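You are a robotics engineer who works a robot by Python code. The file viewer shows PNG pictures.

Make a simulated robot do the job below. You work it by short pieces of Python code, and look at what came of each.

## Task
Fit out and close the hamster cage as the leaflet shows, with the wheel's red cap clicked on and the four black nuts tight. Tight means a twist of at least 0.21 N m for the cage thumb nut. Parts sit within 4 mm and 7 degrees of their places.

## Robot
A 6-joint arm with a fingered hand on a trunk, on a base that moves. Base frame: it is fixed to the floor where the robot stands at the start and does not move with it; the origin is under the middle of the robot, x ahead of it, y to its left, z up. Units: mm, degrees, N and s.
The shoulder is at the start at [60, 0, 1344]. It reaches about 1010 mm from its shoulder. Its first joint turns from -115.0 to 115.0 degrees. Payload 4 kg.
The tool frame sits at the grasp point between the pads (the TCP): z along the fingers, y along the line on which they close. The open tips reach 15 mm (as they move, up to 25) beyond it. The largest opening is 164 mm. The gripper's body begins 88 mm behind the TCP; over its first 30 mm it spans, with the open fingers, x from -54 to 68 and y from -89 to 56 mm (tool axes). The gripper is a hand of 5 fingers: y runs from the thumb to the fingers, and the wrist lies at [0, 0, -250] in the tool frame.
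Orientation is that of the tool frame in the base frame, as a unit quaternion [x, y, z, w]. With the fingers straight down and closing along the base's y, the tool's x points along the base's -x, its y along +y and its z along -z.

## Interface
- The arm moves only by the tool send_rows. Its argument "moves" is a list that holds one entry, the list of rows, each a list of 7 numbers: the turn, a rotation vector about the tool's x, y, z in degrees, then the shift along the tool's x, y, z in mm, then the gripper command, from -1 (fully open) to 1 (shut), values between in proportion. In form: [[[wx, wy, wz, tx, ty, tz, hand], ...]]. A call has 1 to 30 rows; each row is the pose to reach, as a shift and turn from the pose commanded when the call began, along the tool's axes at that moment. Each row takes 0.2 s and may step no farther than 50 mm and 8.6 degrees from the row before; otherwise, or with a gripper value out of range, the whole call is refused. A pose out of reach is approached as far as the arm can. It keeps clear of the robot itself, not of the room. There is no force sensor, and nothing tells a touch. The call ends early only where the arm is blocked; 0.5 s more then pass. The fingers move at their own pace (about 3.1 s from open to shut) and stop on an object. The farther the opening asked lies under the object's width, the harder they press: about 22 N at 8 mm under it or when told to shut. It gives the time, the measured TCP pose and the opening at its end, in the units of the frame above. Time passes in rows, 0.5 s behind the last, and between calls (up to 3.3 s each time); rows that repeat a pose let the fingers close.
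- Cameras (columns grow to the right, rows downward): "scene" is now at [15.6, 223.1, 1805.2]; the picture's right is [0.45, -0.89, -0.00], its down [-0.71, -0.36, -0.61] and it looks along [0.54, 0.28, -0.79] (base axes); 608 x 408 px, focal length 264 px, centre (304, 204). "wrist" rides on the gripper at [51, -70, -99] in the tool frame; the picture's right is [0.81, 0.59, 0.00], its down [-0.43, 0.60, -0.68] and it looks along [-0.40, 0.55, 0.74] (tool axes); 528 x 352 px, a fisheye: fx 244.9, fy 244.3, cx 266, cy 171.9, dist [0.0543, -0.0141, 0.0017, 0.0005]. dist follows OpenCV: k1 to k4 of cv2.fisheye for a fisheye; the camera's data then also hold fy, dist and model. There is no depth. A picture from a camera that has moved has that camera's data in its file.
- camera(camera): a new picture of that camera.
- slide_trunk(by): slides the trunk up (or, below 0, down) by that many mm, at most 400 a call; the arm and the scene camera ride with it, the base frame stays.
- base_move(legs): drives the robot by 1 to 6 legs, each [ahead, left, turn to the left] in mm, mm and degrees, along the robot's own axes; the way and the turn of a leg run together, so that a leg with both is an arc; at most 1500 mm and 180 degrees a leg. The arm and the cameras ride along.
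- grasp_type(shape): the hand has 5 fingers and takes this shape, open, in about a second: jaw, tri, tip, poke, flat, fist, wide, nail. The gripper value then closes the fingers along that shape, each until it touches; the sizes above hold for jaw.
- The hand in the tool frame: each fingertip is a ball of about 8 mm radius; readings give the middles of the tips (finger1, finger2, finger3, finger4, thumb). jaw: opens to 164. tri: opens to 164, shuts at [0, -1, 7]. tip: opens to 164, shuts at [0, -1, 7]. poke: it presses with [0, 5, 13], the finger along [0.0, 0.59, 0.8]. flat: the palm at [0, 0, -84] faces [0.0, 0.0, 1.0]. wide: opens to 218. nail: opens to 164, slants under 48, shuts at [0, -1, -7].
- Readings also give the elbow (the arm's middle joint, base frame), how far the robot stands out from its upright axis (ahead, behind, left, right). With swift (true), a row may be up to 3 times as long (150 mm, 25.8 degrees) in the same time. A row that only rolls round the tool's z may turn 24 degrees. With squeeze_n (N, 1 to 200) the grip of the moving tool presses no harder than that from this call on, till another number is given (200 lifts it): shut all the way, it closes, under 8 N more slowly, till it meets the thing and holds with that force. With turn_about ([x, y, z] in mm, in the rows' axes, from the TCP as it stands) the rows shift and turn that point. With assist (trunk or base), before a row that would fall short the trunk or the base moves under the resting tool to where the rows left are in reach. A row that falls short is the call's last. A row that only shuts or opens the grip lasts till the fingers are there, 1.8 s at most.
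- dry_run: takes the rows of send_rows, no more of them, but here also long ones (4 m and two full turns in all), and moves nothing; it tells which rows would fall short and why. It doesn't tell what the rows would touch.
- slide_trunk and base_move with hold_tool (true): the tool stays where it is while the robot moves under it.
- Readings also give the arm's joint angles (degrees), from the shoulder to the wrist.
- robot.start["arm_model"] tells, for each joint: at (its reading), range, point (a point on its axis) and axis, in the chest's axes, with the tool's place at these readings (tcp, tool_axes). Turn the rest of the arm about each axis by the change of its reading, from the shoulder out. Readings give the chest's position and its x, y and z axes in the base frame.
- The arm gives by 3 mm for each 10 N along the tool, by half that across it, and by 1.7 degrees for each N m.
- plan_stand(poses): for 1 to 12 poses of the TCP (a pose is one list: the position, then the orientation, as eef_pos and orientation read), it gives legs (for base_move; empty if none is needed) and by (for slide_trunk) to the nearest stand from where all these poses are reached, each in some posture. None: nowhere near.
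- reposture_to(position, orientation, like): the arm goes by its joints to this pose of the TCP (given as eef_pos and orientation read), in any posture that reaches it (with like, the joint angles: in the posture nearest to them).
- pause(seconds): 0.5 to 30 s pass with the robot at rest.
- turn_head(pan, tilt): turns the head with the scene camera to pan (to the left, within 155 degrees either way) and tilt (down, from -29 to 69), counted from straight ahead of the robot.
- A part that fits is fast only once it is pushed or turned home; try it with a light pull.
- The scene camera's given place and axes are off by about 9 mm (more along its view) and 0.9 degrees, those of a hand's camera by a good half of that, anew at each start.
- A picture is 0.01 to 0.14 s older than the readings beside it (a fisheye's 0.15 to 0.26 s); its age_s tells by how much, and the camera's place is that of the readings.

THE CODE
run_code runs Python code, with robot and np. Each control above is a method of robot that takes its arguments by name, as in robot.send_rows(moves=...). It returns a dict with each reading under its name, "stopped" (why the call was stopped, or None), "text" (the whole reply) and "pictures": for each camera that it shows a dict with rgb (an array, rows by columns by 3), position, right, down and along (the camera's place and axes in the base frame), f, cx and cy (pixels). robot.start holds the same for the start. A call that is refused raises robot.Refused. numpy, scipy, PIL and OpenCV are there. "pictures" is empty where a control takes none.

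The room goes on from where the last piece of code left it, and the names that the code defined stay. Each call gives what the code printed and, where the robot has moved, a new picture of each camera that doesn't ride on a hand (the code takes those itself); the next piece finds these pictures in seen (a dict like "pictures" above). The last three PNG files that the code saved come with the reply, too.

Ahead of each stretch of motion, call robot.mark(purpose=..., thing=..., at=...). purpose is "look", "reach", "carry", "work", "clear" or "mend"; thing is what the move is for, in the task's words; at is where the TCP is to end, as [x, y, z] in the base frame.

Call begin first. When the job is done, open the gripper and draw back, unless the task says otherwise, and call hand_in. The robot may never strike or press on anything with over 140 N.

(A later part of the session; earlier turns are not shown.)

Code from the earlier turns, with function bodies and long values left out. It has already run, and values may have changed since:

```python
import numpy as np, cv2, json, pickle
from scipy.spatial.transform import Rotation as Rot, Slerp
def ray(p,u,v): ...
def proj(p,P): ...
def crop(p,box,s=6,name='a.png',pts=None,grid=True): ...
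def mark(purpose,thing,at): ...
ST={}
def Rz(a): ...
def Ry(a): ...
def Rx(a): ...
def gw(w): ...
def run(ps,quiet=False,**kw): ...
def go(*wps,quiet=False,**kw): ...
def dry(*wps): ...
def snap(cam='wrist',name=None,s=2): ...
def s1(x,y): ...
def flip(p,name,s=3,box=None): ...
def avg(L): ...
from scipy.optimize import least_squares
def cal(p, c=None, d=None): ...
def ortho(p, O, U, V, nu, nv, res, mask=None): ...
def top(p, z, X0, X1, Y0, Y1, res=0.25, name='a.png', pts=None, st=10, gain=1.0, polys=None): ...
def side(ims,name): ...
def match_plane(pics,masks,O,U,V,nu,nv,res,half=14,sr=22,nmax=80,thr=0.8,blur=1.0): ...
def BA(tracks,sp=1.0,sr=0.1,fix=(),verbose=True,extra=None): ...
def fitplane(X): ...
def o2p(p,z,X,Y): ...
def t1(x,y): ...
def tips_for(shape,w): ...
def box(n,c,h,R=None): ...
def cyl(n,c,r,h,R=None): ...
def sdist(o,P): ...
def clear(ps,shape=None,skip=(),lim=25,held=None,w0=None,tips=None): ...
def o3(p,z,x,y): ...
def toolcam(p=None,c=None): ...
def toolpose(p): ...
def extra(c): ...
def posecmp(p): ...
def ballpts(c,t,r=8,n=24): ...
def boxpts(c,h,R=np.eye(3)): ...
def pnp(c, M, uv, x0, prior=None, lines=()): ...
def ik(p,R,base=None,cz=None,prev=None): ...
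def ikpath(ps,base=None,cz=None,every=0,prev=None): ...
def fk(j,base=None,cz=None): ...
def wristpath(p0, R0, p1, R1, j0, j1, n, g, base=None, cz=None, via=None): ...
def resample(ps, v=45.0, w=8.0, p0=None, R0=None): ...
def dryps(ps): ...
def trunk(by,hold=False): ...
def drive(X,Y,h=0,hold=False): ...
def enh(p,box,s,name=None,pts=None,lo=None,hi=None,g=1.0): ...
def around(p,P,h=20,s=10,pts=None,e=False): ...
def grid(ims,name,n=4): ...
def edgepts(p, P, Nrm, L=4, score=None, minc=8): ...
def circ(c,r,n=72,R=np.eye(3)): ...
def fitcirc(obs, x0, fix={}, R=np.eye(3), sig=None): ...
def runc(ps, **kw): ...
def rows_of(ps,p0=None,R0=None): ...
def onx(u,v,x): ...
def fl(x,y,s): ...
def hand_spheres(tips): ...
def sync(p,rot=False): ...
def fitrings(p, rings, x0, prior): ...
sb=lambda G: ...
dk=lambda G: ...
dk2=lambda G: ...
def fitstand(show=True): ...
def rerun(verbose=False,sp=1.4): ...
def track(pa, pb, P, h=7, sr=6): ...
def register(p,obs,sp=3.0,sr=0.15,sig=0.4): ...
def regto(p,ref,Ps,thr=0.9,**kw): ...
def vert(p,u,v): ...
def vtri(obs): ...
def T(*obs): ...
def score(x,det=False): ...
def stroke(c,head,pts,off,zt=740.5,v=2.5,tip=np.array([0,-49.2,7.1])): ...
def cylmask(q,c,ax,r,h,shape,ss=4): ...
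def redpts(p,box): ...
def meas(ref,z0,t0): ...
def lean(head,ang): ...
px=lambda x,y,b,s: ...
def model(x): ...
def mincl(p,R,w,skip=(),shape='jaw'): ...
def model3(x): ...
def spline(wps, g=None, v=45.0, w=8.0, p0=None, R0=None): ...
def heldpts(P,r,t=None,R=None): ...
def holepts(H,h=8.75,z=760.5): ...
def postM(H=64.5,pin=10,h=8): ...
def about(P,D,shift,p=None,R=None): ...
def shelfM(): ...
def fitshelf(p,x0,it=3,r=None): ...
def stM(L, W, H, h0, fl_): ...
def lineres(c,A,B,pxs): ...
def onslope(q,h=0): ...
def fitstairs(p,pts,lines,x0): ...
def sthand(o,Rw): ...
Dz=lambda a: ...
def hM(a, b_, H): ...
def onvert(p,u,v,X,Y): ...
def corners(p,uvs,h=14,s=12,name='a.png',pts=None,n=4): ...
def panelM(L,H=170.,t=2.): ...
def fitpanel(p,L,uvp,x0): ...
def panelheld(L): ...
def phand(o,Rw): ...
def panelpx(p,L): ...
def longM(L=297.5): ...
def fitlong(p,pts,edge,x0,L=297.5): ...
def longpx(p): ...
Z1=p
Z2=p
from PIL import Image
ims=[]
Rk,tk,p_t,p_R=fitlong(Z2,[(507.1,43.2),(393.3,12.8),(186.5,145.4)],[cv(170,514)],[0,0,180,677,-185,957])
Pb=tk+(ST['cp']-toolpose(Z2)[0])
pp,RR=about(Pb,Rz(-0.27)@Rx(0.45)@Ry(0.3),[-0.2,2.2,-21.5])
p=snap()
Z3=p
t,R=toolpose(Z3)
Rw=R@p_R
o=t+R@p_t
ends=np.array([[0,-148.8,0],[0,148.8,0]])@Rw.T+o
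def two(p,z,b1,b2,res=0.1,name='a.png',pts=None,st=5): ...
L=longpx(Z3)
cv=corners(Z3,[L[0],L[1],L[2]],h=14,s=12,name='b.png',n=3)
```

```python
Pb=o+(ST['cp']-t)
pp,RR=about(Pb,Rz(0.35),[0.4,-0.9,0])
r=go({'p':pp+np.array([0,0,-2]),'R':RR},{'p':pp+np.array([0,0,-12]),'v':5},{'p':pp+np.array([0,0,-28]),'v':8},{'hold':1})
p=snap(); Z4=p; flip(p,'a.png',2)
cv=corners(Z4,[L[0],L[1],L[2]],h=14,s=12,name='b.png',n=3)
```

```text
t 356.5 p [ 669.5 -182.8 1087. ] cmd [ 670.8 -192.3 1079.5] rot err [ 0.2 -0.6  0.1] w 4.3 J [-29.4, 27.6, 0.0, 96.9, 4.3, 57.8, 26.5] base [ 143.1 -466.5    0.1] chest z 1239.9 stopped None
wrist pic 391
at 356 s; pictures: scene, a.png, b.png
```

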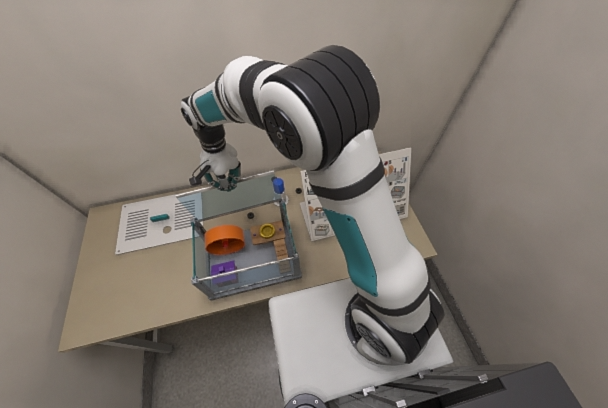

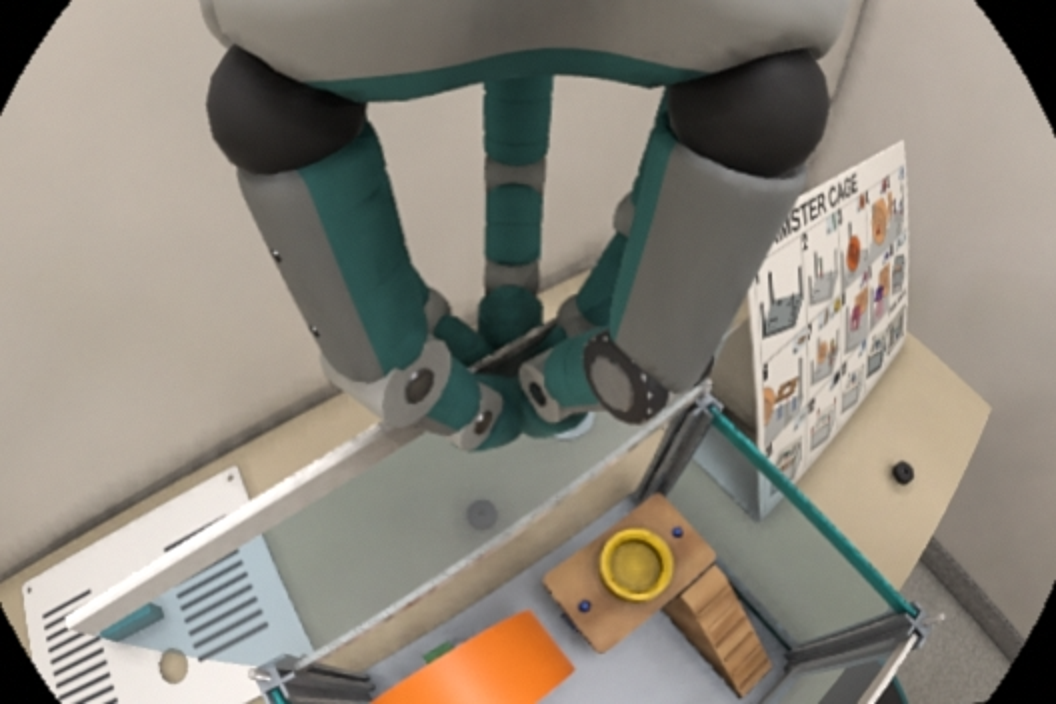

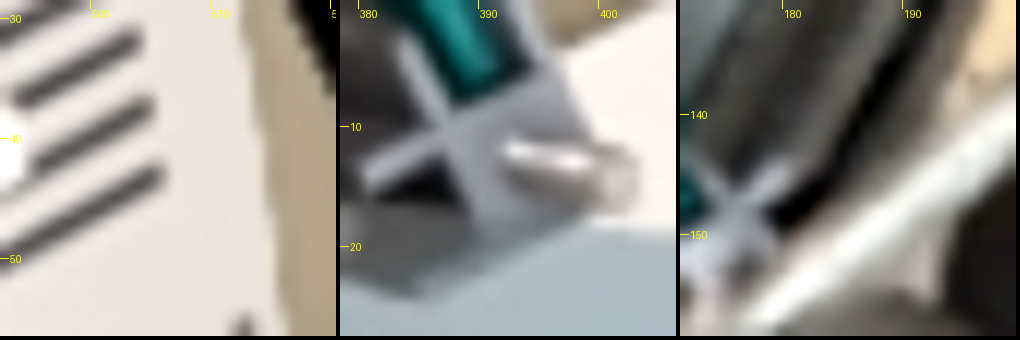

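```python
cv=corners(Z4,[fl(70,622,2),fl(285,662,2),fl(703,392,2),fl(200,545,2),fl(350,445,2),fl(500,530,2)],h=14,s=12,name='a.png',n=3)
two(Z4,930.5,(650,705,-60,-5),(650,705,-365,-310),name='b.png')
```

```text
at 356 s; pictures: a.png, b.png
```

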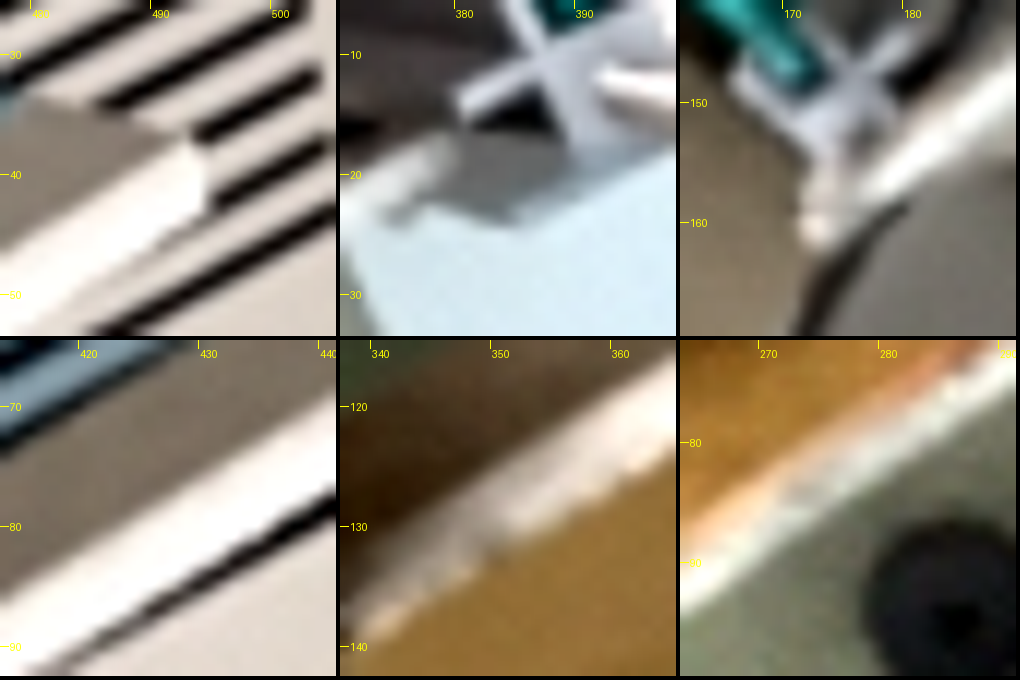

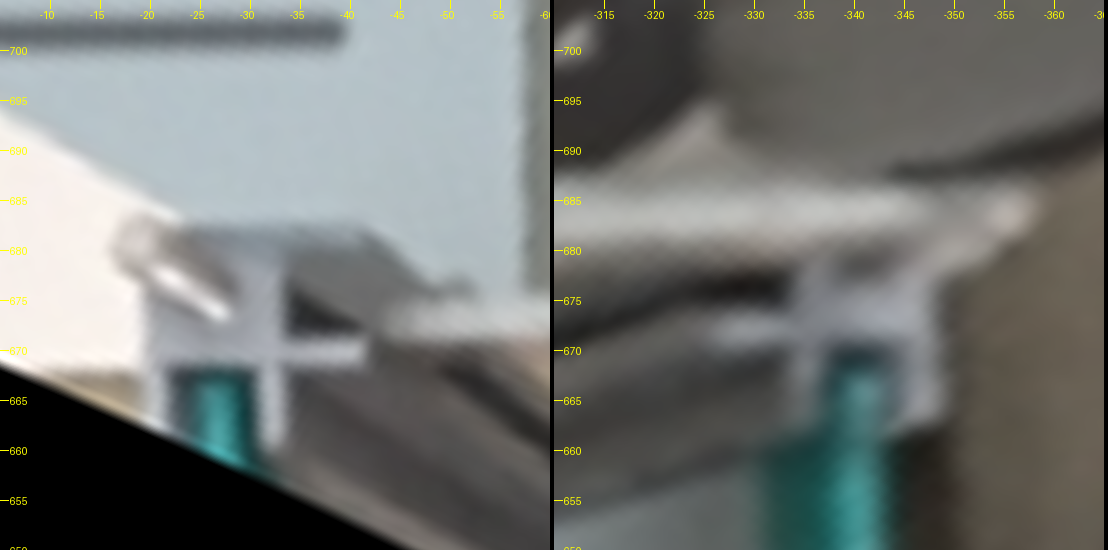

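```python
Rk,tk,pt2,pR2=fitlong(Z4,[cv(190,142),cv(455,135),cv(848,190)],[cv(170,495),cv(510,438)],[0,0,180,677,-185,920])
ends=np.array([[0,-148.8,0],[0,148.8,0],[0,-148.8,168],[0,148.8,168]])@Rk.T+tk; print(ends, Rot.from_matrix(Rk@Rz(180).T).as_rotvec(degrees=True))
print(pt2,p_t); print(ST['r']['fingertips'])
```

```text
pose [  -3.4     3.25  181.4   678.31 -191.93  924.36] +- [0.5  1.09 0.31 0.5  0.75 1.22] res [ 0.4  0.3 -0.6  0.1  0.3 -0.  -0.2 -0.2]
[[ 674.6  -43.3  919. ]
 [ 682.  -340.6  929.8]
 [ 668.3  -37.3 1086.7]
 [ 675.6 -334.7 1097.5]] [-2.1 -2.1  1.5]
[-13.2  18.7 161. ] [  3.8  20.4 168.5]
[[8.4, -1.7, 7.5], [8.1, 12.4, 5.5], [-3.8, 12.3, 4.3], [-7.6, -1.9, 9.2], [-0.1, -6.0, 5.7]]
at 356 s; pictures: none, as the robot has not moved
```

```python
M=longM()
Rk,tk=pnp(cal(Z4),[M[0],M[2]],[cv(190,142),cv(848,188)],[0,0,180,677,-185,920],lines=[(M[0],M[3],[cv(170,495),cv(510,438)]),(M[1],M[2],[cv(800,468),cv(400,158)]),(M[0],M[1],[cv(30,95),cv(620,155)])],prior=[10,10,3,5,30,30])
ends=np.array([[0,-148.8,0],[0,148.8,0],[0,-148.8,168],[0,148.8,168]])@Rk.T+tk; print(ends, Rot.from_matrix(Rk@Rz(180).T).as_rotvec(degrees=True))
t,R=toolpose(Z4); print(R.T@(tk-t),p_t)
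```

```text
pose [  -2.37    4.85  181.05  677.71 -191.46  922.92] +- [0.5  1.16 0.32 0.4  0.73 1.19] res [ 0.  -0.1 -0.3 -0.3 -0.3  0.2  0.7 -0.2  0.2 -0.3 -0.1  0.2  0.2  0.1 -0.1  0. ]
[[ 674.9  -42.9  914.9]
 [ 680.5 -340.   930.9]
 [ 670.4  -33.9 1082.6]
 [ 676.  -331.1 1098.6]] [-3.1 -1.5  1.1]
[-12.7  18.2 162.5] [  3.8  20.4 168.5]
at 356 s; pictures: none, as the robot has not moved
```

```python
mark('mend','long panel',[670,-185,1108])
c=ST['cp'].copy()
r=go({'p':[c[0],-185.5,1089]},{'p':[c[0],-185.5,1108],'v':8},{'hold':2})
p=snap(); Z5=p; flip(p,'a.png',2)
two(Z5,930.5,(650,705,-60,-5),(650,705,-365,-310),name='b.png')
print(ST['r']['fingertips'])
```

```text
t 357.9 p [ 669.7 -184.1 1107.2] cmd [ 670.8 -185.5 1108. ] rot err [-0.3  0.2  0.1] w 3.8 J [-29.8, 26.2, 0.0, 95.6, 3.8, 61.3, 27.3] base [ 143.1 -466.8    0.1] chest z 1238.7 stopped None
wrist pic 392
[[8.4, -1.7, 7.5], [6.3, 11.6, 4.8], [-5.4, 13.4, 3.8], [-8.4, -0.7, 8.8], [-0.1, -6.0, 5.7]]
at 358 s; pictures: scene, a.png, b.png
```

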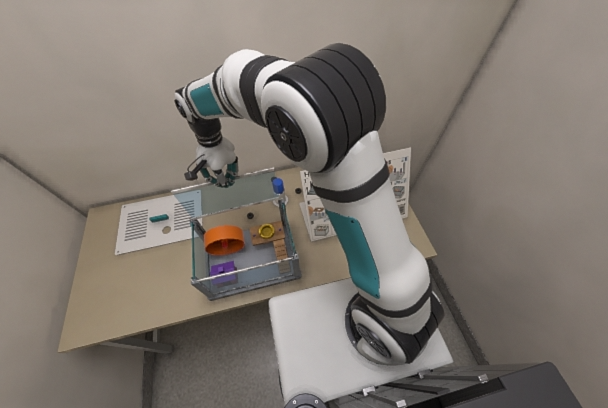

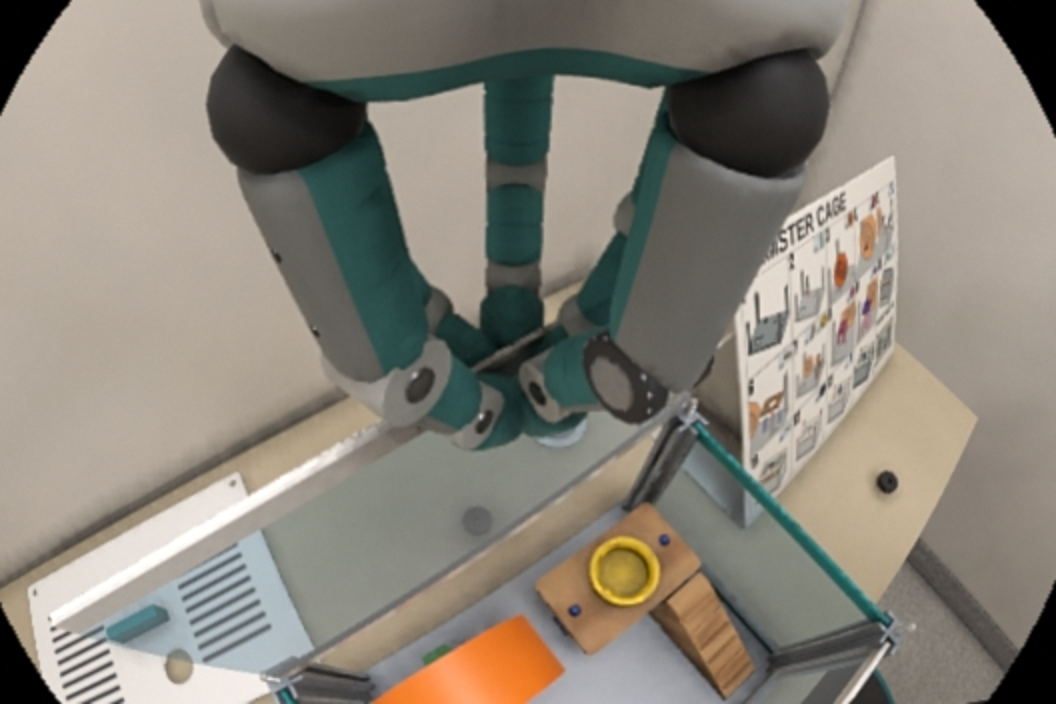

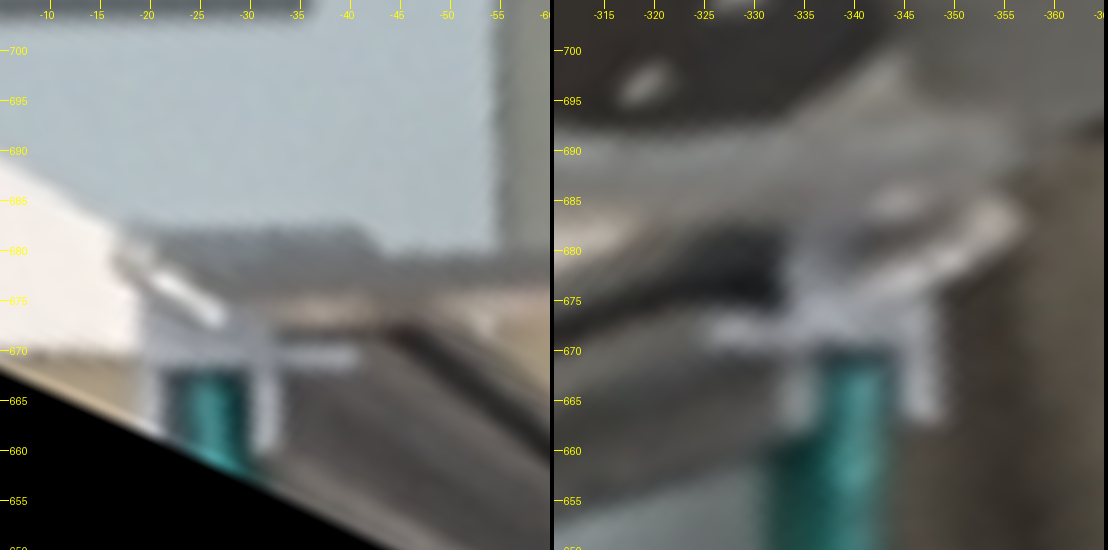

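```python
cv=corners(Z5,[fl(53,620,2),fl(270,672,2),fl(686,398,2),fl(200,538,2),fl(350,443,2),fl(500,530,2)],h=14,s=12,name='a.png',n=3)
top(Z5,945,660,700,-360,-300,res=0.06,name='b.png',st=5)
```

```text
at 358 s; pictures: a.png, b.png
```

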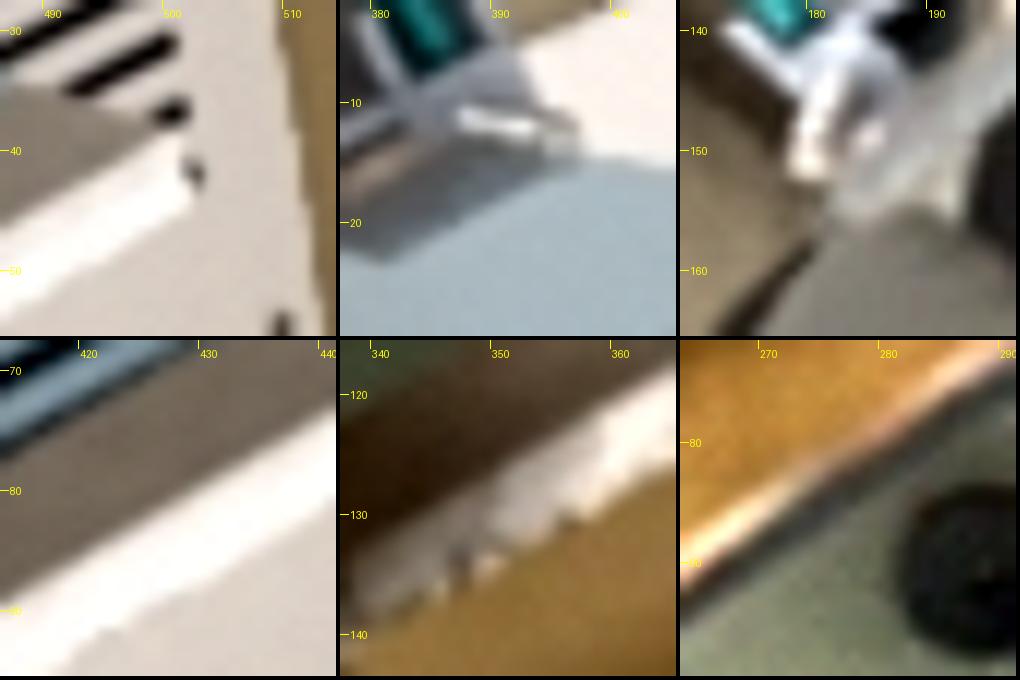

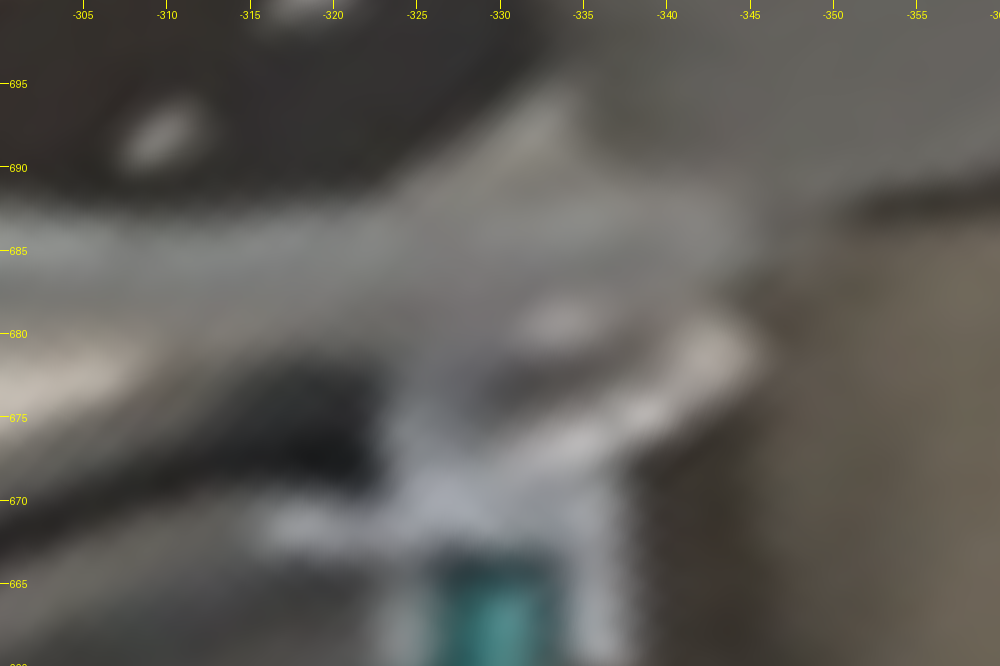

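```python
M=longM()
Rk,tk=pnp(cal(Z5),[M[0],M[2]],[cv(181,128),cv(833,187)],[0,0,180,677,-185,935],lines=[(M[0],M[3],[cv(170,505),cv(510,443)]),(M[1],M[2],[cv(800,502),cv(400,165)]),(M[0],M[1],[cv(10,85),cv(130,112),cv(590,156),cv(670,168)])],prior=[10,10,3,5,30,30])
ends=np.array([[0,-148.8,0],[0,148.8,0],[0,-148.8,168],[0,148.8,168]])@Rk.T+tk; print(ends, Rot.from_matrix(Rk@Rz(180).T).as_rotvec(degrees=True))
t,R=toolpose(Z5); print(R.T@(tk-t),p_t)
S=seen['scene']; print(S.keys())
s=snap('scene'); crop(s,(160,160,310,240),7,'a.png')
```

```text
pose [  -2.95   -1.4   182.38  676.3  -187.01  946.17] +- [0.53 1.04 0.24 0.38 0.68 1.27] res [-0.1  0.3  0.   0.1 -0.3  0.2 -0.2  0.3 -0.5  0.2 -0.  -0.  -0.1 -0.1  0.4 -0.1 -0.   0.2]
[[ 670.   -38.4  948.4]
 [ 682.6 -335.7  944. ]
 [ 664.6  -41.  1116.2]
 [ 677.2 -338.4 1111.9]] [ 0.9 -1.9  2.4]
[ -6.1  19.1 160.5] [  3.8  20.4 168.5]
dict_keys(['position', 'right', 'down', 'along', 'f', 'cx', 'cy', 'age_s', 'rgb'])
scene pic 393
at 358 s; pictures: a.png
```

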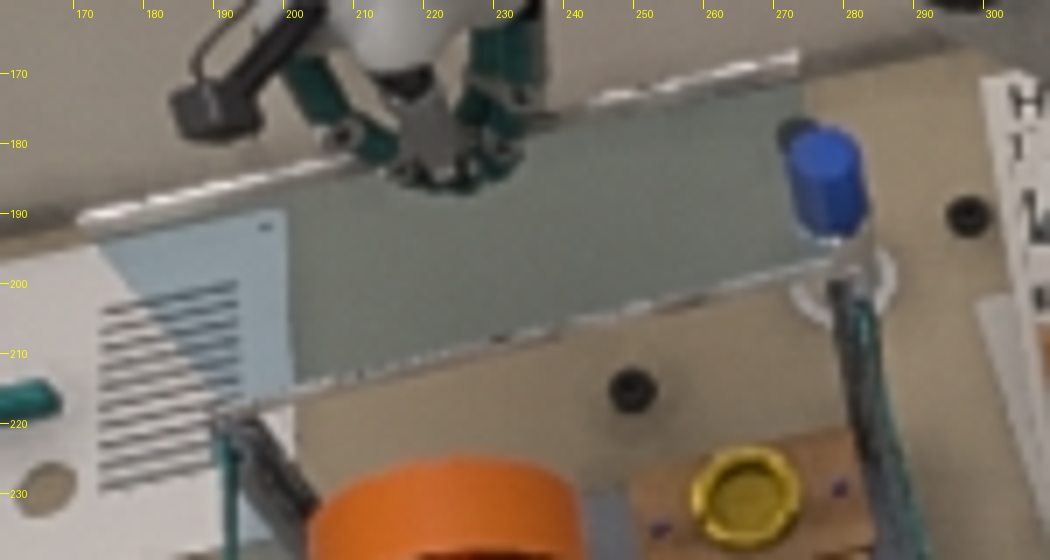

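```python
import cv2
from scipy.ndimage import map_coordinates
def strip(p,A,B,n,half=8,res=0.1,step=0.3):
    A=np.array(A,float);B=np.array(B,float);n=np.array(n,float)
    Ls=np.linalg.norm(B-A); s=np.arange(0,Ls,step); w=np.arange(-half,half+1e-6,res)
    P=A[None,None]+s[None,:,None]*((B-A)/Ls)[None,None]+w[:,None,None]*n[None,None]
    uv=proj(cal(p),P.reshape(-1,3)).reshape(len(w),len(s),2)
    im=np.stack([map_coordinates(p['rgb'][...,k].astype(float),[uv[...,1],uv[...,0]],order=3,mode='constant') for k in range(3)],-1)
    return np.clip(im,0,255).astype(np.uint8)
W=lambda m:Rk@np.array(m,float)+tk
i1=strip(Z5,W([0,-158,168]),W([0,158,168]),Rk@np.array([-1,0,0]))
i2=strip(Z5,W([0,-158,10]),W([0,158,10]),Rk@np.array([-1,0,0]))
i3=strip(Z5,W([0,-148.8,178]),W([0,-148.8,-10]),Rk@np.array([0,1,0]),step=188/1054)
ims=[i1,i2,i3[:,:i1.shape[1]]]
for im in ims:
    for k in (60,80,100): im[k,::12]=(255,0,0)
Image.fromarray(np.vstack([np.pad(i,((0,6),(0,1054-i.shape[1]),(0,0))) for i in ims])).save('a.png')
```

```text
at 358 s; pictures: a.png
```

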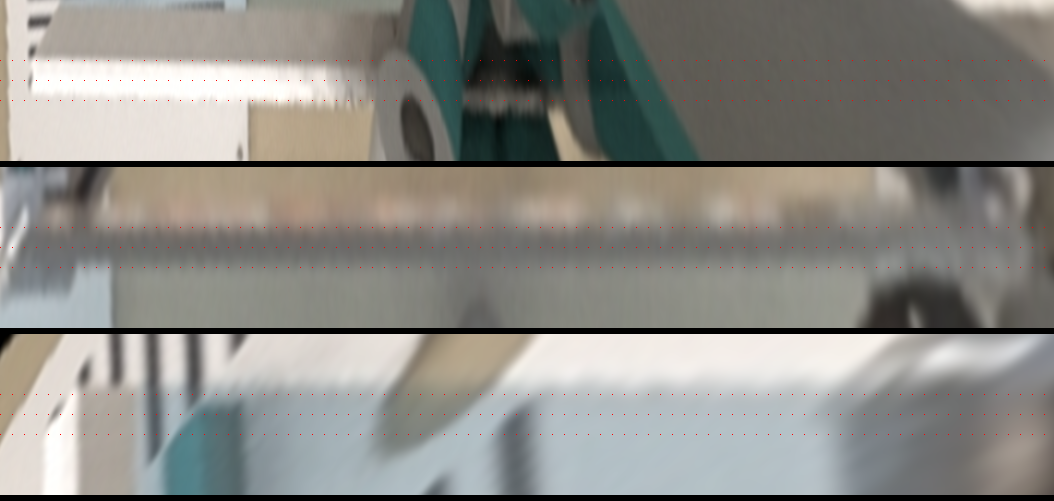

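```python
from scipy.ndimage import gaussian_filter1d
def edgefind(p,A,B,n,s0,s1,lo,hi,sign,seg=12,ch=None):
    A=np.array(A,float);B=np.array(B,float);n=np.array(n,float); d=(B-A)/np.linalg.norm(B-A); out=[];offs=[]
    g=p['rgb'].astype(float); g=g.mean(-1) if ch is None else g@np.array(ch,float)
    for a in np.arange(s0,s1-seg+1e-6,seg):
        s=np.linspace(a,a+seg,25); w=np.arange(lo-1,hi+1,0.05)
        P=A+s[None,:,None]*d+w[:,None,None]*n
        uv=proj(cal(p),P.reshape(-1,3)).reshape(len(w),len(s),2)
        pr=map_coordinates(g,[uv[...,1],uv[...,0]],order=3).mean(1)
        gr=sign*gaussian_filter1d(pr,4,order=1); gr[:20]=-9;gr[-20:]=-9; k=gr.argmax()
        offs.append(w[k]); out.append(proj(cal(p),(A+(a+seg/2)*d+w[k]*n)[None])[0])
    print(np.round(offs,2)); return np.array(out)
nx=Rk@np.array([-1,0,0])
e1=edgefind(Z5,W([0,-148.8,168]),W([0,148.8,168]),nx,2,98,-4,0,1)
e2=edgefind(Z5,W([0,-148.8,168]),W([0,148.8,168]),nx,2,98,0,4,-1)
e3=edgefind(Z5,W([0,-148.8,10]),W([0,148.8,10]),nx,30,250,-3.5,0,-1,seg=22)
e4=edgefind(Z5,W([0,-148.8,10]),W([0,148.8,10]),nx,30,250,0,3.5,1,seg=22)
e5=edgefind(Z5,W([0,-148.8,168]),W([0,-148.8,0]),Rk@np.array([0,1,0]),90,135,-5,0,-1,seg=15)
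e6=edgefind(Z5,W([0,-148.8,168]),W([0,-148.8,0]),Rk@np.array([0,1,0]),28,58,-5,0,-1,seg=15)
```

```text
[-2.1 -2.  -1.9 -1.8 -1.7 -1.6 -1.4 -1.3]
[1.4 1.5 1.6 1.8 1.9 2.1 2.2 2.5]
[-1.9 -1.9 -2.  -2.  -2.1 -2.1 -2.1 -2.1 -2.1 -2.5]
[1.8 1.7 1.7 1.6 1.4 1.6 1.5 1.4 1.4 1.4]
[-3.  -3.1 -3. ]
[-2.9 -3. ]
at 358 s; pictures: none, as the robot has not moved
```

```python
def fitedges(p,x0,es,pts=None,h=1.8,far=None):
    e1,e2,e3,e4,e5=es; y=148.8
    lines=[([h,-y,168],[h,y,168],e1),([-h,-y,168],[-h,y,168],e2),([h,-y,10],[h,y,10],e3),([-h,-y,10],[-h,y,10],e4),([h,-y,168],[h,-y,0],e5)]
    Mm=[[h,-y,168]]+([[0,y,10]] if far is not None else []); uv=[pts]+([far] if far is not None else [])
    import io,contextlib
    f=io.StringIO()
    with contextlib.redirect_stdout(f): Rk,tk=pnp(cal(p),Mm,uv,x0,lines=lines)
    print(f.getvalue()[:260])
    ends=np.array([[0,-148.8,0],[0,148.8,0],[0,-148.8,168],[0,148.8,168]])@Rk.T+tk; print(ends, Rot.from_matrix(Rk@Rz(180).T).as_rotvec(degrees=True))
    return Rk,tk
es=[e1,e2,e3,e4,np.vstack([e5,e6])]
Ra,ta=fitedges(Z5,[0,0,180,677,-185,940],es,cv(181,128))
Rb,tb=fitedges(Z5,[0,0,180,677,-185,940],es,cv(181,128),far=cv(840,203))
```

```text
pose [  -1.62    1.09  181.98  676.59 -185.26  943.27] +- [0.51 0.73 0.21 0.49 1.7  2.13] res [ 0.1 -0.   0.2  0.2  0.2  0.2  0.2  0.2  0.2  0.1 -0.  -0.1 -0.  -0.2 -0.  -0.3 -0.3 -0.5 -0.1 -0.1 -0.   0.   0.   0.   0.1  0.   0.   0.3 -0.2
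 -0.2 -0.2 -0.1  0. 
[[ 671.5  -36.6  941.4]
 [ 681.7 -334.   945.1]
 [ 668.4  -34.6 1109.4]
 [ 678.7 -332.  1113.1]] [-0.7 -1.   2. ]
pose [  -1.9     0.9   182.04  676.31 -186.31  944.57] +- [0.29 0.67 0.18 0.21 0.58 0.83] res [ 0.2 -0.1  0.  -0.1  0.2  0.2  0.1  0.2  0.2  0.1  0.1  0.1  0.  -0.   0.  -0.1 -0.  -0.2 -0.3 -0.5 -0.2 -0.2 -0.1 -0.   0.   0.   0.1  0.   0.
  0.3 -0.3 -0.2 -0.2 
[[ 671.   -37.6  943. ]
 [ 681.6 -335.   946.1]
 [ 667.5  -36.  1111. ]
 [ 678.1 -333.4 1114.1]] [-0.6 -1.2  2.1]
at 358 s; pictures: none, as the robot has not moved
```

```python
Rk=Rot.from_matrix([Ra,Rb]).mean().as_matrix(); tk=(ta+tb)/2
t,R=toolpose(Z5); p_t=R.T@(tk-t); p_R=R.T@Rk
Pb=tk+(ST['cp']-t)
mark('carry','long panel',[672,-186,925])
pp,RR=about(Pb,Rz(-1.45)@Ry(0.8)@Rx(-1.1),[0.8,1.5,-4.5])
r=go({'p':pp,'R':RR},{'hold':1},{'p':pp+np.array([0,0,-10]),'v':5},{'hold':2})
p=snap(); Z6=p
t,R=toolpose(Z6); Rk=R@p_R; tk=t+R@p_t
ends=np.array([[0,-148.8,0],[0,148.8,0]])@Rk.T+tk; print(ends)
two(Z6,930.5,(650,705,-60,-5),(650,705,-365,-310),name='b.png')
def strips(p,name='a.png'):
    i1=strip(p,W([0,-158,168]),W([0,158,168]),Rk@np.array([-1,0,0]))
    i2=strip(p,W([0,-158,10]),W([0,158,10]),Rk@np.array([-1,0,0]))
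    i3=strip(p,W([0,-148.8,178]),W([0,-148.8,-10]),Rk@np.array([0,1,0]),step=188/1054)
    ims=[i1,i2,i3[:,:1054]]
    for im in ims:
        for k in (60,80,100): im[k,::12]=(255,0,0)
    Image.fromarray(np.vstack([np.pad(i,((0,6),(0,1054-i.shape[1]),(0,0))) for i in ims])).save(name)
strips(Z6)
```

```text
t 359.6 p [ 673.4 -182.  1095.9] cmd [ 674.  -180.7 1093.5] rot err [-0.2  0.1  0.1] w 3.8 J [-30.1, 28.6, 0.0, 93.8, 3.2, 61.8, 29.5] base [ 143.1 -466.9    0.1] chest z 1238.7 stopped None
wrist pic 394
[[ 676.5  -39.5  929.1]
 [ 679.3 -336.9  938.4]]
at 360 s; pictures: scene, b.png, a.png
```

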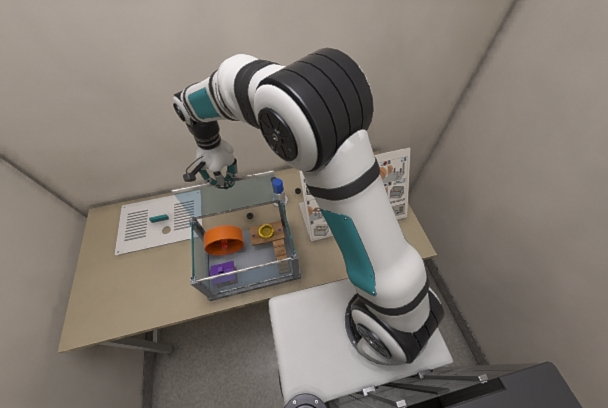

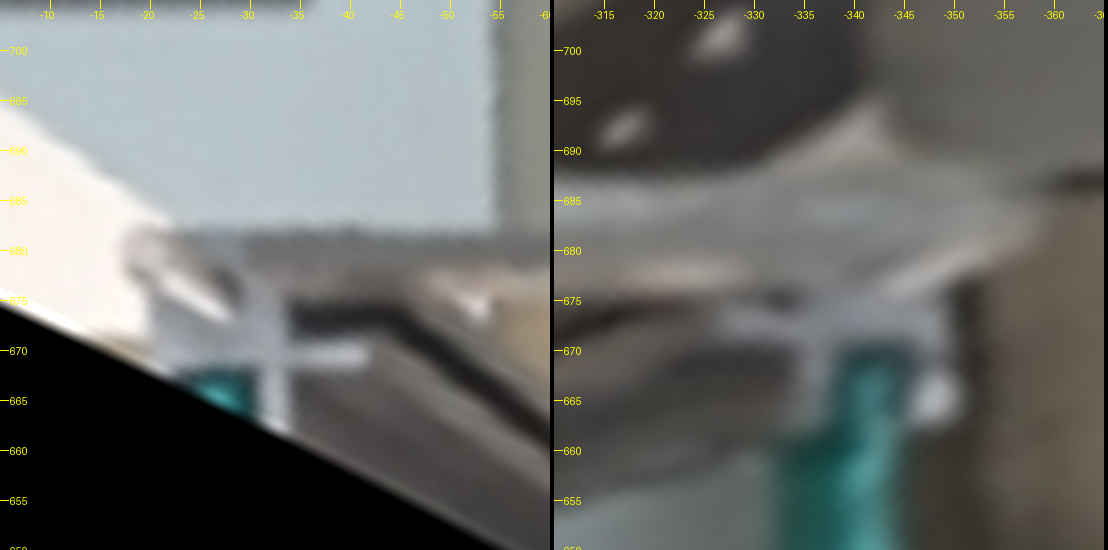

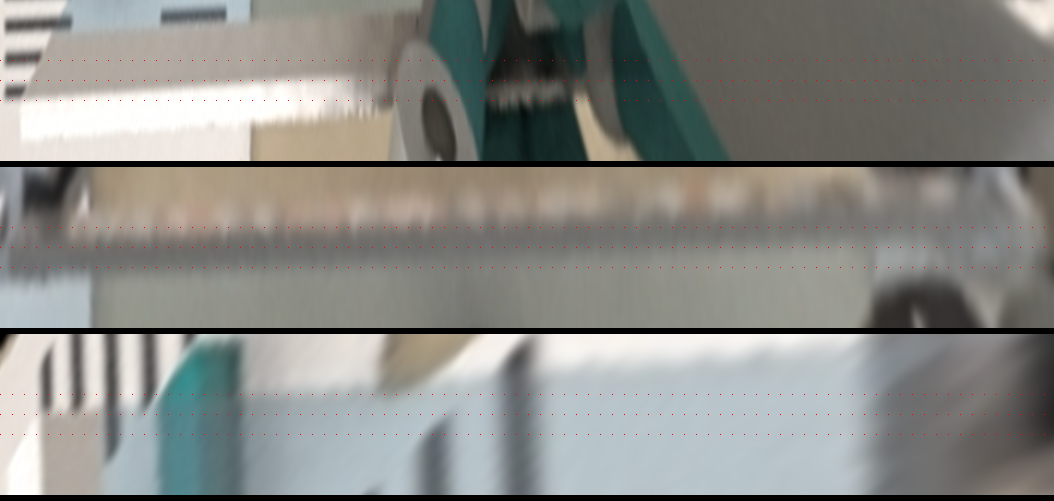

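```python
Rk0,tk0=Rk.copy(),tk.copy()
# rough update
Pg=t.copy(); Dm=Rx(1.7); Rk=Dm@Rk0; tk=Pg+Dm@(tk0-Pg)
def alledges(p):
    nx=Rk@np.array([-1,0,0])
    e1=edgefind(p,W([0,-148.8,168]),W([0,148.8,168]),nx,4,100,-4.5,0.5,1)
    e2=edgefind(p,W([0,-148.8,168]),W([0,148.8,168]),nx,4,100,-0.5,4.5,-1)
    e3=edgefind(p,W([0,-148.8,10]),W([0,148.8,10]),nx,30,250,-4,0.5,-1,seg=22)
    e4=edgefind(p,W([0,-148.8,10]),W([0,148.8,10]),nx,30,250,-0.5,4,1,seg=22)
    e5=edgefind(p,W([0,-148.8,168]),W([0,-148.8,0]),Rk@np.array([0,1,0]),90,135,-6,1,-1,seg=15)
    e6=edgefind(p,W([0,-148.8,168]),W([0,-148.8,0]),Rk@np.array([0,1,0]),33,57,-6,1,-1,seg=12)
    return [e1,e2,e3,e4,np.vstack([e5,e6])]
es=alledges(Z6); strips(Z6)
cv=corners(Z6,proj(cal(Z6),np.array([W([1.8,-148.8,168]),W([1.8,-148.8,10]),W([1.8,148.8,10])])),h=14,s=12,name='b.png',n=3)
```

```text
[-1.  -1.1 -1.1 -1.2 -1.2 -1.4 -1.4 -1.4]
[2.9 2.9 2.8 2.6 2.5 2.6 2.5 2.4]
[-2.  -2.2 -2.3 -2.6 -2.8 -2.9 -3.  -3.2 -3.1 -3.4]
[1.6 1.4 1.3 1.1 0.9 0.8 0.8 0.6 0.4 0.2]
[-2.1 -2.4 -2.7]
[-6.  -1.2]
at 360 s; pictures: a.png, b.png
```

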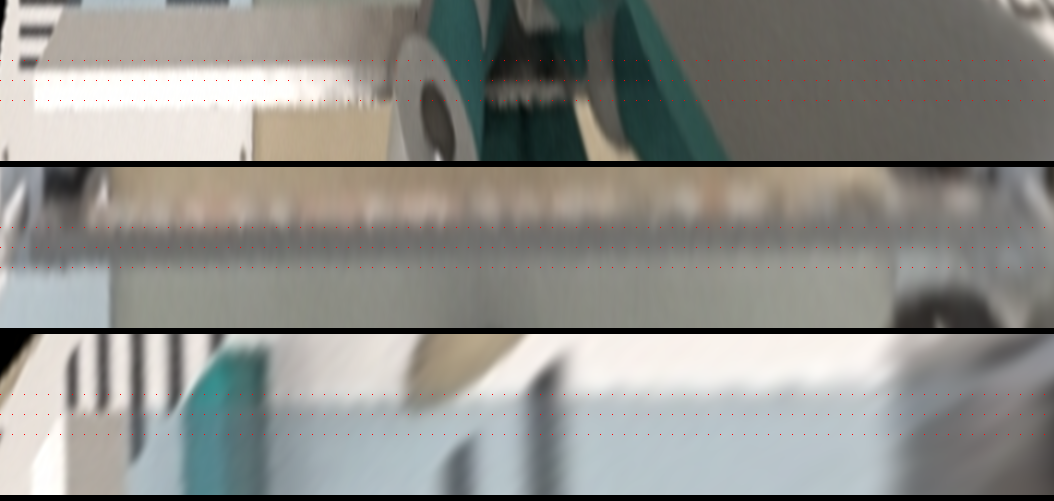

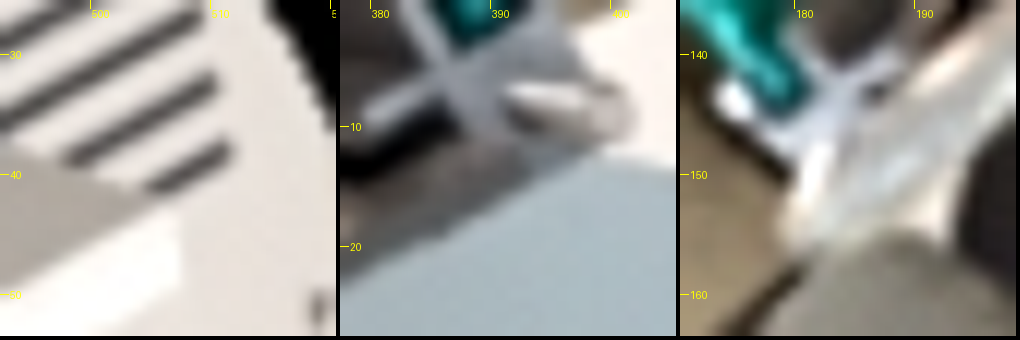

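```python
es[4]=es[4][[0,1,2,4]]
Ra,ta=fitedges(Z6,[0,0,180,677,-185,935],es,cv(175,197))
def fitc(p,es,pt,zl,x0,extra=None,h=1.8,y=148.8):
    c=cal(p); e1,e2,e3,e4,e5=es
    lines=[([h,-y,168],[h,y,168],e1),([-h,-y,168],[-h,y,168],e2),([h,-y,10],[h,y,10],e3),([-h,-y,10],[-h,y,10],e4),([h,-y,168],[h,-y,0],e5)]
    def f(x):
        R=Rot.from_rotvec(np.radians(x[:3])).as_matrix()@Rz(180); o=[(proj(c,(R@np.array([h,-y,168])+x[3:])[None])[0]-pt)/0.5]
        for A,B,pxs in lines:
            a=R@np.array(A,float)+x[3:]-c['position']; b=R@np.array(B,float)+x[3:]-c['position']; n=np.cross(a,b); n/=np.linalg.norm(n)
            o.append(ray(c,pxs[:,0],pxs[:,1])@n*245/0.4)
        if zl is not None: o.append([((R@np.array([0,-y,0])+x[3:])[2]-zl)/0.3])
        if extra:
            for m,uv in extra: o.append((proj(c,(R@np.array(m,float)+x[3:])[None])[0]-uv)/0.5)
        return np.concatenate(o)
    s=least_squares(f,x0); R=Rot.from_rotvec(np.radians(s.x[:3])).as_matrix()@Rz(180); tt=s.x[3:]
    print(s.x,'cost',round(2*s.cost,1)); print(np.array([[0,-y,0],[0,y,0]])@R.T+tt); return R,tt
Rb,tb=fitc(Z6,es,cv(175,197),930.5,[0,0,0,677,-185,932],extra=[([1.8,-148.8,10],cv(513,146))])
Rb,tb=fitc(Z6,es,cv(175,197),None,[0,0,0,677,-185,932],extra=[([1.8,-148.8,10],cv(513,146))])
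crop(Z6,(372,0,408,28),28,'a.png')
crop(Z6,(170,135,206,163),28,'b.png')
```

```text
pose [  -0.2    -0.21  180.32  676.72 -184.12  934.45] +- [0.52 0.7  0.2  0.49 1.58 2.03] res [ 0.3  0.2  0.2  0.2  0.2  0.2  0.1  0.2  0.1  0.  -0.1 -0.2 -0.2 -0.2 -0.1 -0.3 -0.4 -0.2 -0.2 -0.1 -0.2  0.   0.1  0.1  0.1  0.2  0.   0.1 -0.2
 -0.2 -0.1 -0.1  0. 
[[ 675.9  -35.3  934.8]
 [ 677.5 -332.9  934.1]
 [ 675.5  -35.7 1102.8]
 [ 677.2 -333.3 1102.1]] [ 0.1 -0.1  0.3]
[  -0.5    0.3    0.1  677.3 -182.2  931.8] cost 11.1
[[ 677.2  -33.4  930.6]
 [ 677.5 -331.   933. ]]
[   0.1   -0.1    0.3  676.8 -183.8  934.1] cost 7.8
[[ 676.1  -35.   934.4]
 [ 677.5 -332.6  933.8]]
at 360 s; pictures: a.png, b.png
```

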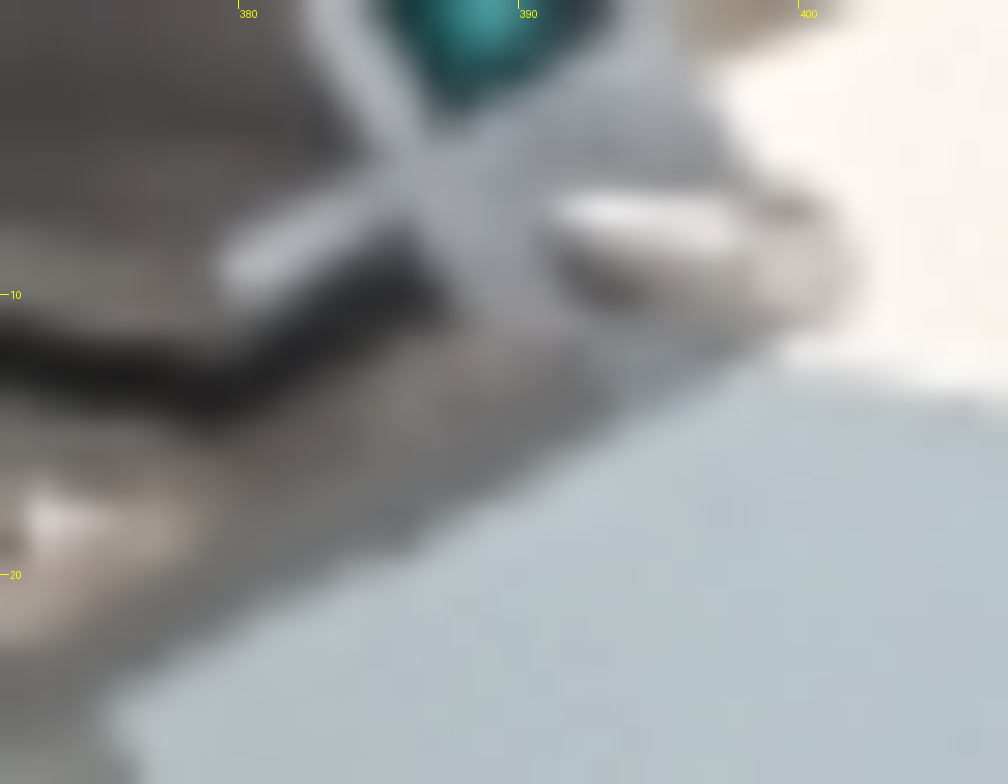

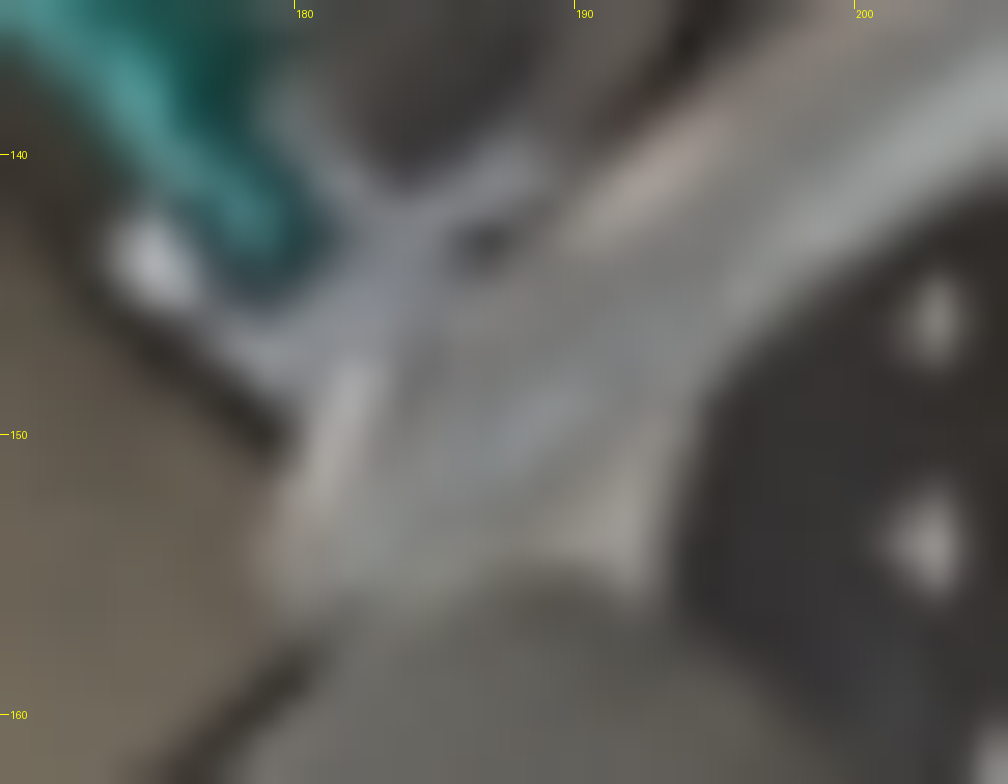

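```python
Rk,tk=fitc(Z6,es,cv(175,197),930.5,[0,0,0,677,-185,932],extra=[([1.8,-148.8,10],cv(513,146))])
t,R=toolpose(Z6); p_t=R.T@(tk-t); p_R=R.T@Rk
c=ST['cp'].copy()
r=go({'p':c+np.array([0,-2.5,4])},{'p':c+np.array([0,-3,6.5])},{'hold':2})
p=snap(); Z7=p
t,R=toolpose(Z7); Rk=R@p_R; tk=t+R@p_t
ends=np.array([[0,-148.8,0],[0,148.8,0]])@Rk.T+tk; print(ends)
two(Z7,930.5,(650,705,-60,-5),(650,705,-365,-310),name='b.png')
strips(Z7)
cv=corners(Z7,proj(cal(Z7),np.array([W([1.8,-148.8,168]),W([1.8,-148.8,10]),W([1.8,148.8,10])])),h=14,s=12,name='c.png',n=3)
```

```text
[  -0.5    0.3    0.1  677.3 -182.2  931.8] cost 11.1
[[ 677.2  -33.4  930.6]
 [ 677.5 -331.   933. ]]
t 360.7 p [ 672.1 -181.2 1098.3] cmd [ 674.  -183.7 1100. ] rot err [-0.1  0.1 -0. ] w 3.9 J [-29.9, 28.1, 0.0, 94.1, 3.5, 61.9, 29.2] base [ 143.  -466.7    0.1] chest z 1239.4 stopped None
wrist pic 395
[[ 676.2  -32.3  932.7]
 [ 676.7 -329.9  933.7]]
at 361 s; pictures: scene, b.png, a.png, c.png
```

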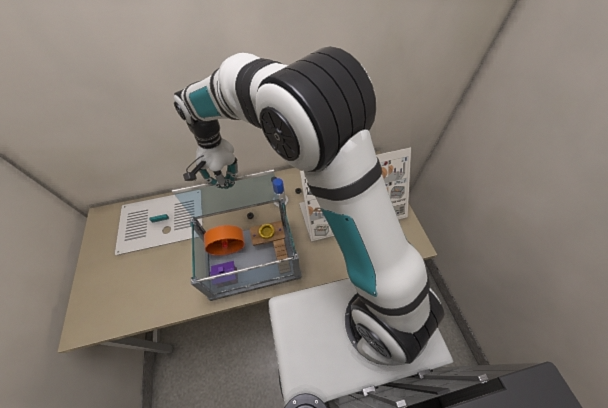

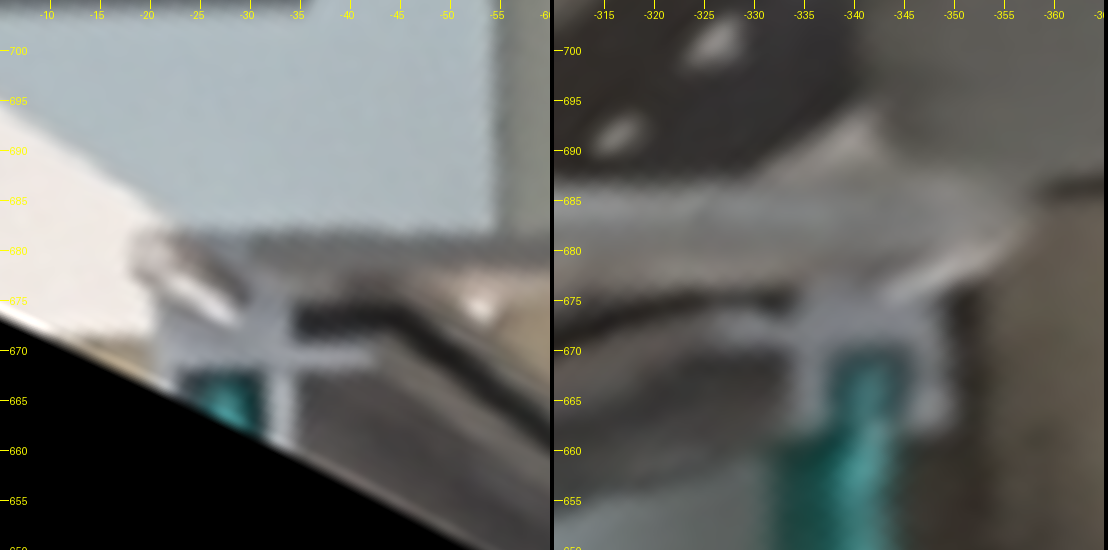

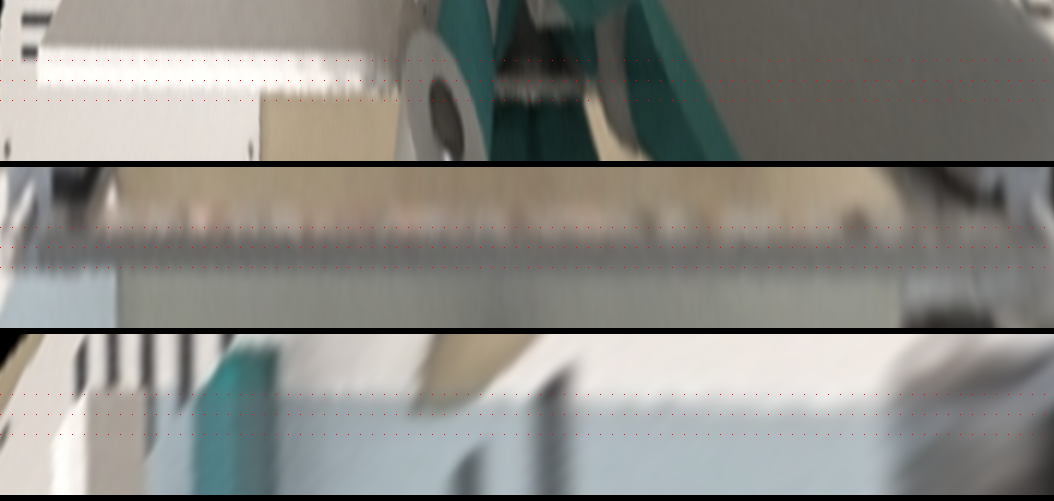

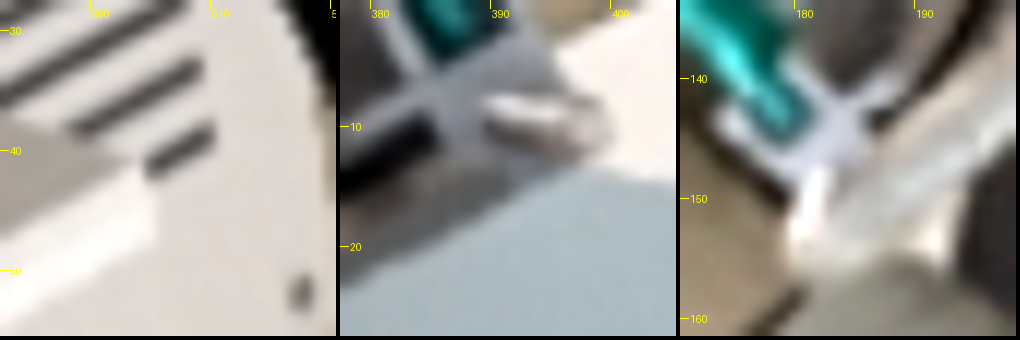

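```python
es=alledges(Z7); es[4]=es[4][[0,1,2,4]]
Rk,tk=fitc(Z7,es,cv(147,165),930.5,[0,0,0,677,-185,932])
t,R=toolpose(Z7); p_t=R.T@(tk-t); p_R=R.T@Rk
c=ST['cp'].copy()
r=go({'p':c+np.array([0,0,4])},{'hold':2})
p=snap(); Z8=p
t,R=toolpose(Z8); Rk=R@p_R; tk=t+R@p_t
ends=np.array([[0,-148.8,0],[0,148.8,0]])@Rk.T+tk; print(ends)
two(Z8,930.5,(650,705,-60,-5),(650,705,-365,-310),name='b.png')
strips(Z8)
cv=corners(Z8,proj(cal(Z8),np.array([W([1.8,-148.8,168]),W([1.8,-148.8,10]),W([1.8,148.8,10])])),h=14,s=12,name='c.png',n=3)
```

```text
[-3.3 -3.2 -3.1 -3.  -3.  -2.9 -2.8 -2.6]
[0.5 0.6 0.7 0.7 0.8 1.1 1.2 1.1]
[-1.4 -1.4 -1.3 -1.4 -1.4 -1.2 -1.1 -1.2 -1.1 -1.1]
[2.3 2.2 2.4 2.4 2.4 2.5 2.6 2.5 2.6 2.8]
[-1.1 -1.4 -0.8]
[-6. -2.]
[  -0.8    0.2    0.1  677.3 -182.5  932.5] cost 5.8
[[ 677.   -33.8  930.5]
 [ 677.6 -331.3  934.5]]
t 361.6 p [ 672.4 -182.8 1103.3] cmd [ 674.  -183.7 1104. ] rot err [-0.1  0.1 -0. ] w 3.9 J [-30.0, 27.9, 0.0, 93.9, 3.5, 62.4, 29.3] base [ 143.  -466.8    0.1] chest z 1239.4 stopped None
wrist pic 396
[[ 677.4  -33.3  934.5]
 [ 677.7 -330.9  938.3]]
at 362 s; pictures: scene, b.png, a.png, c.png
```

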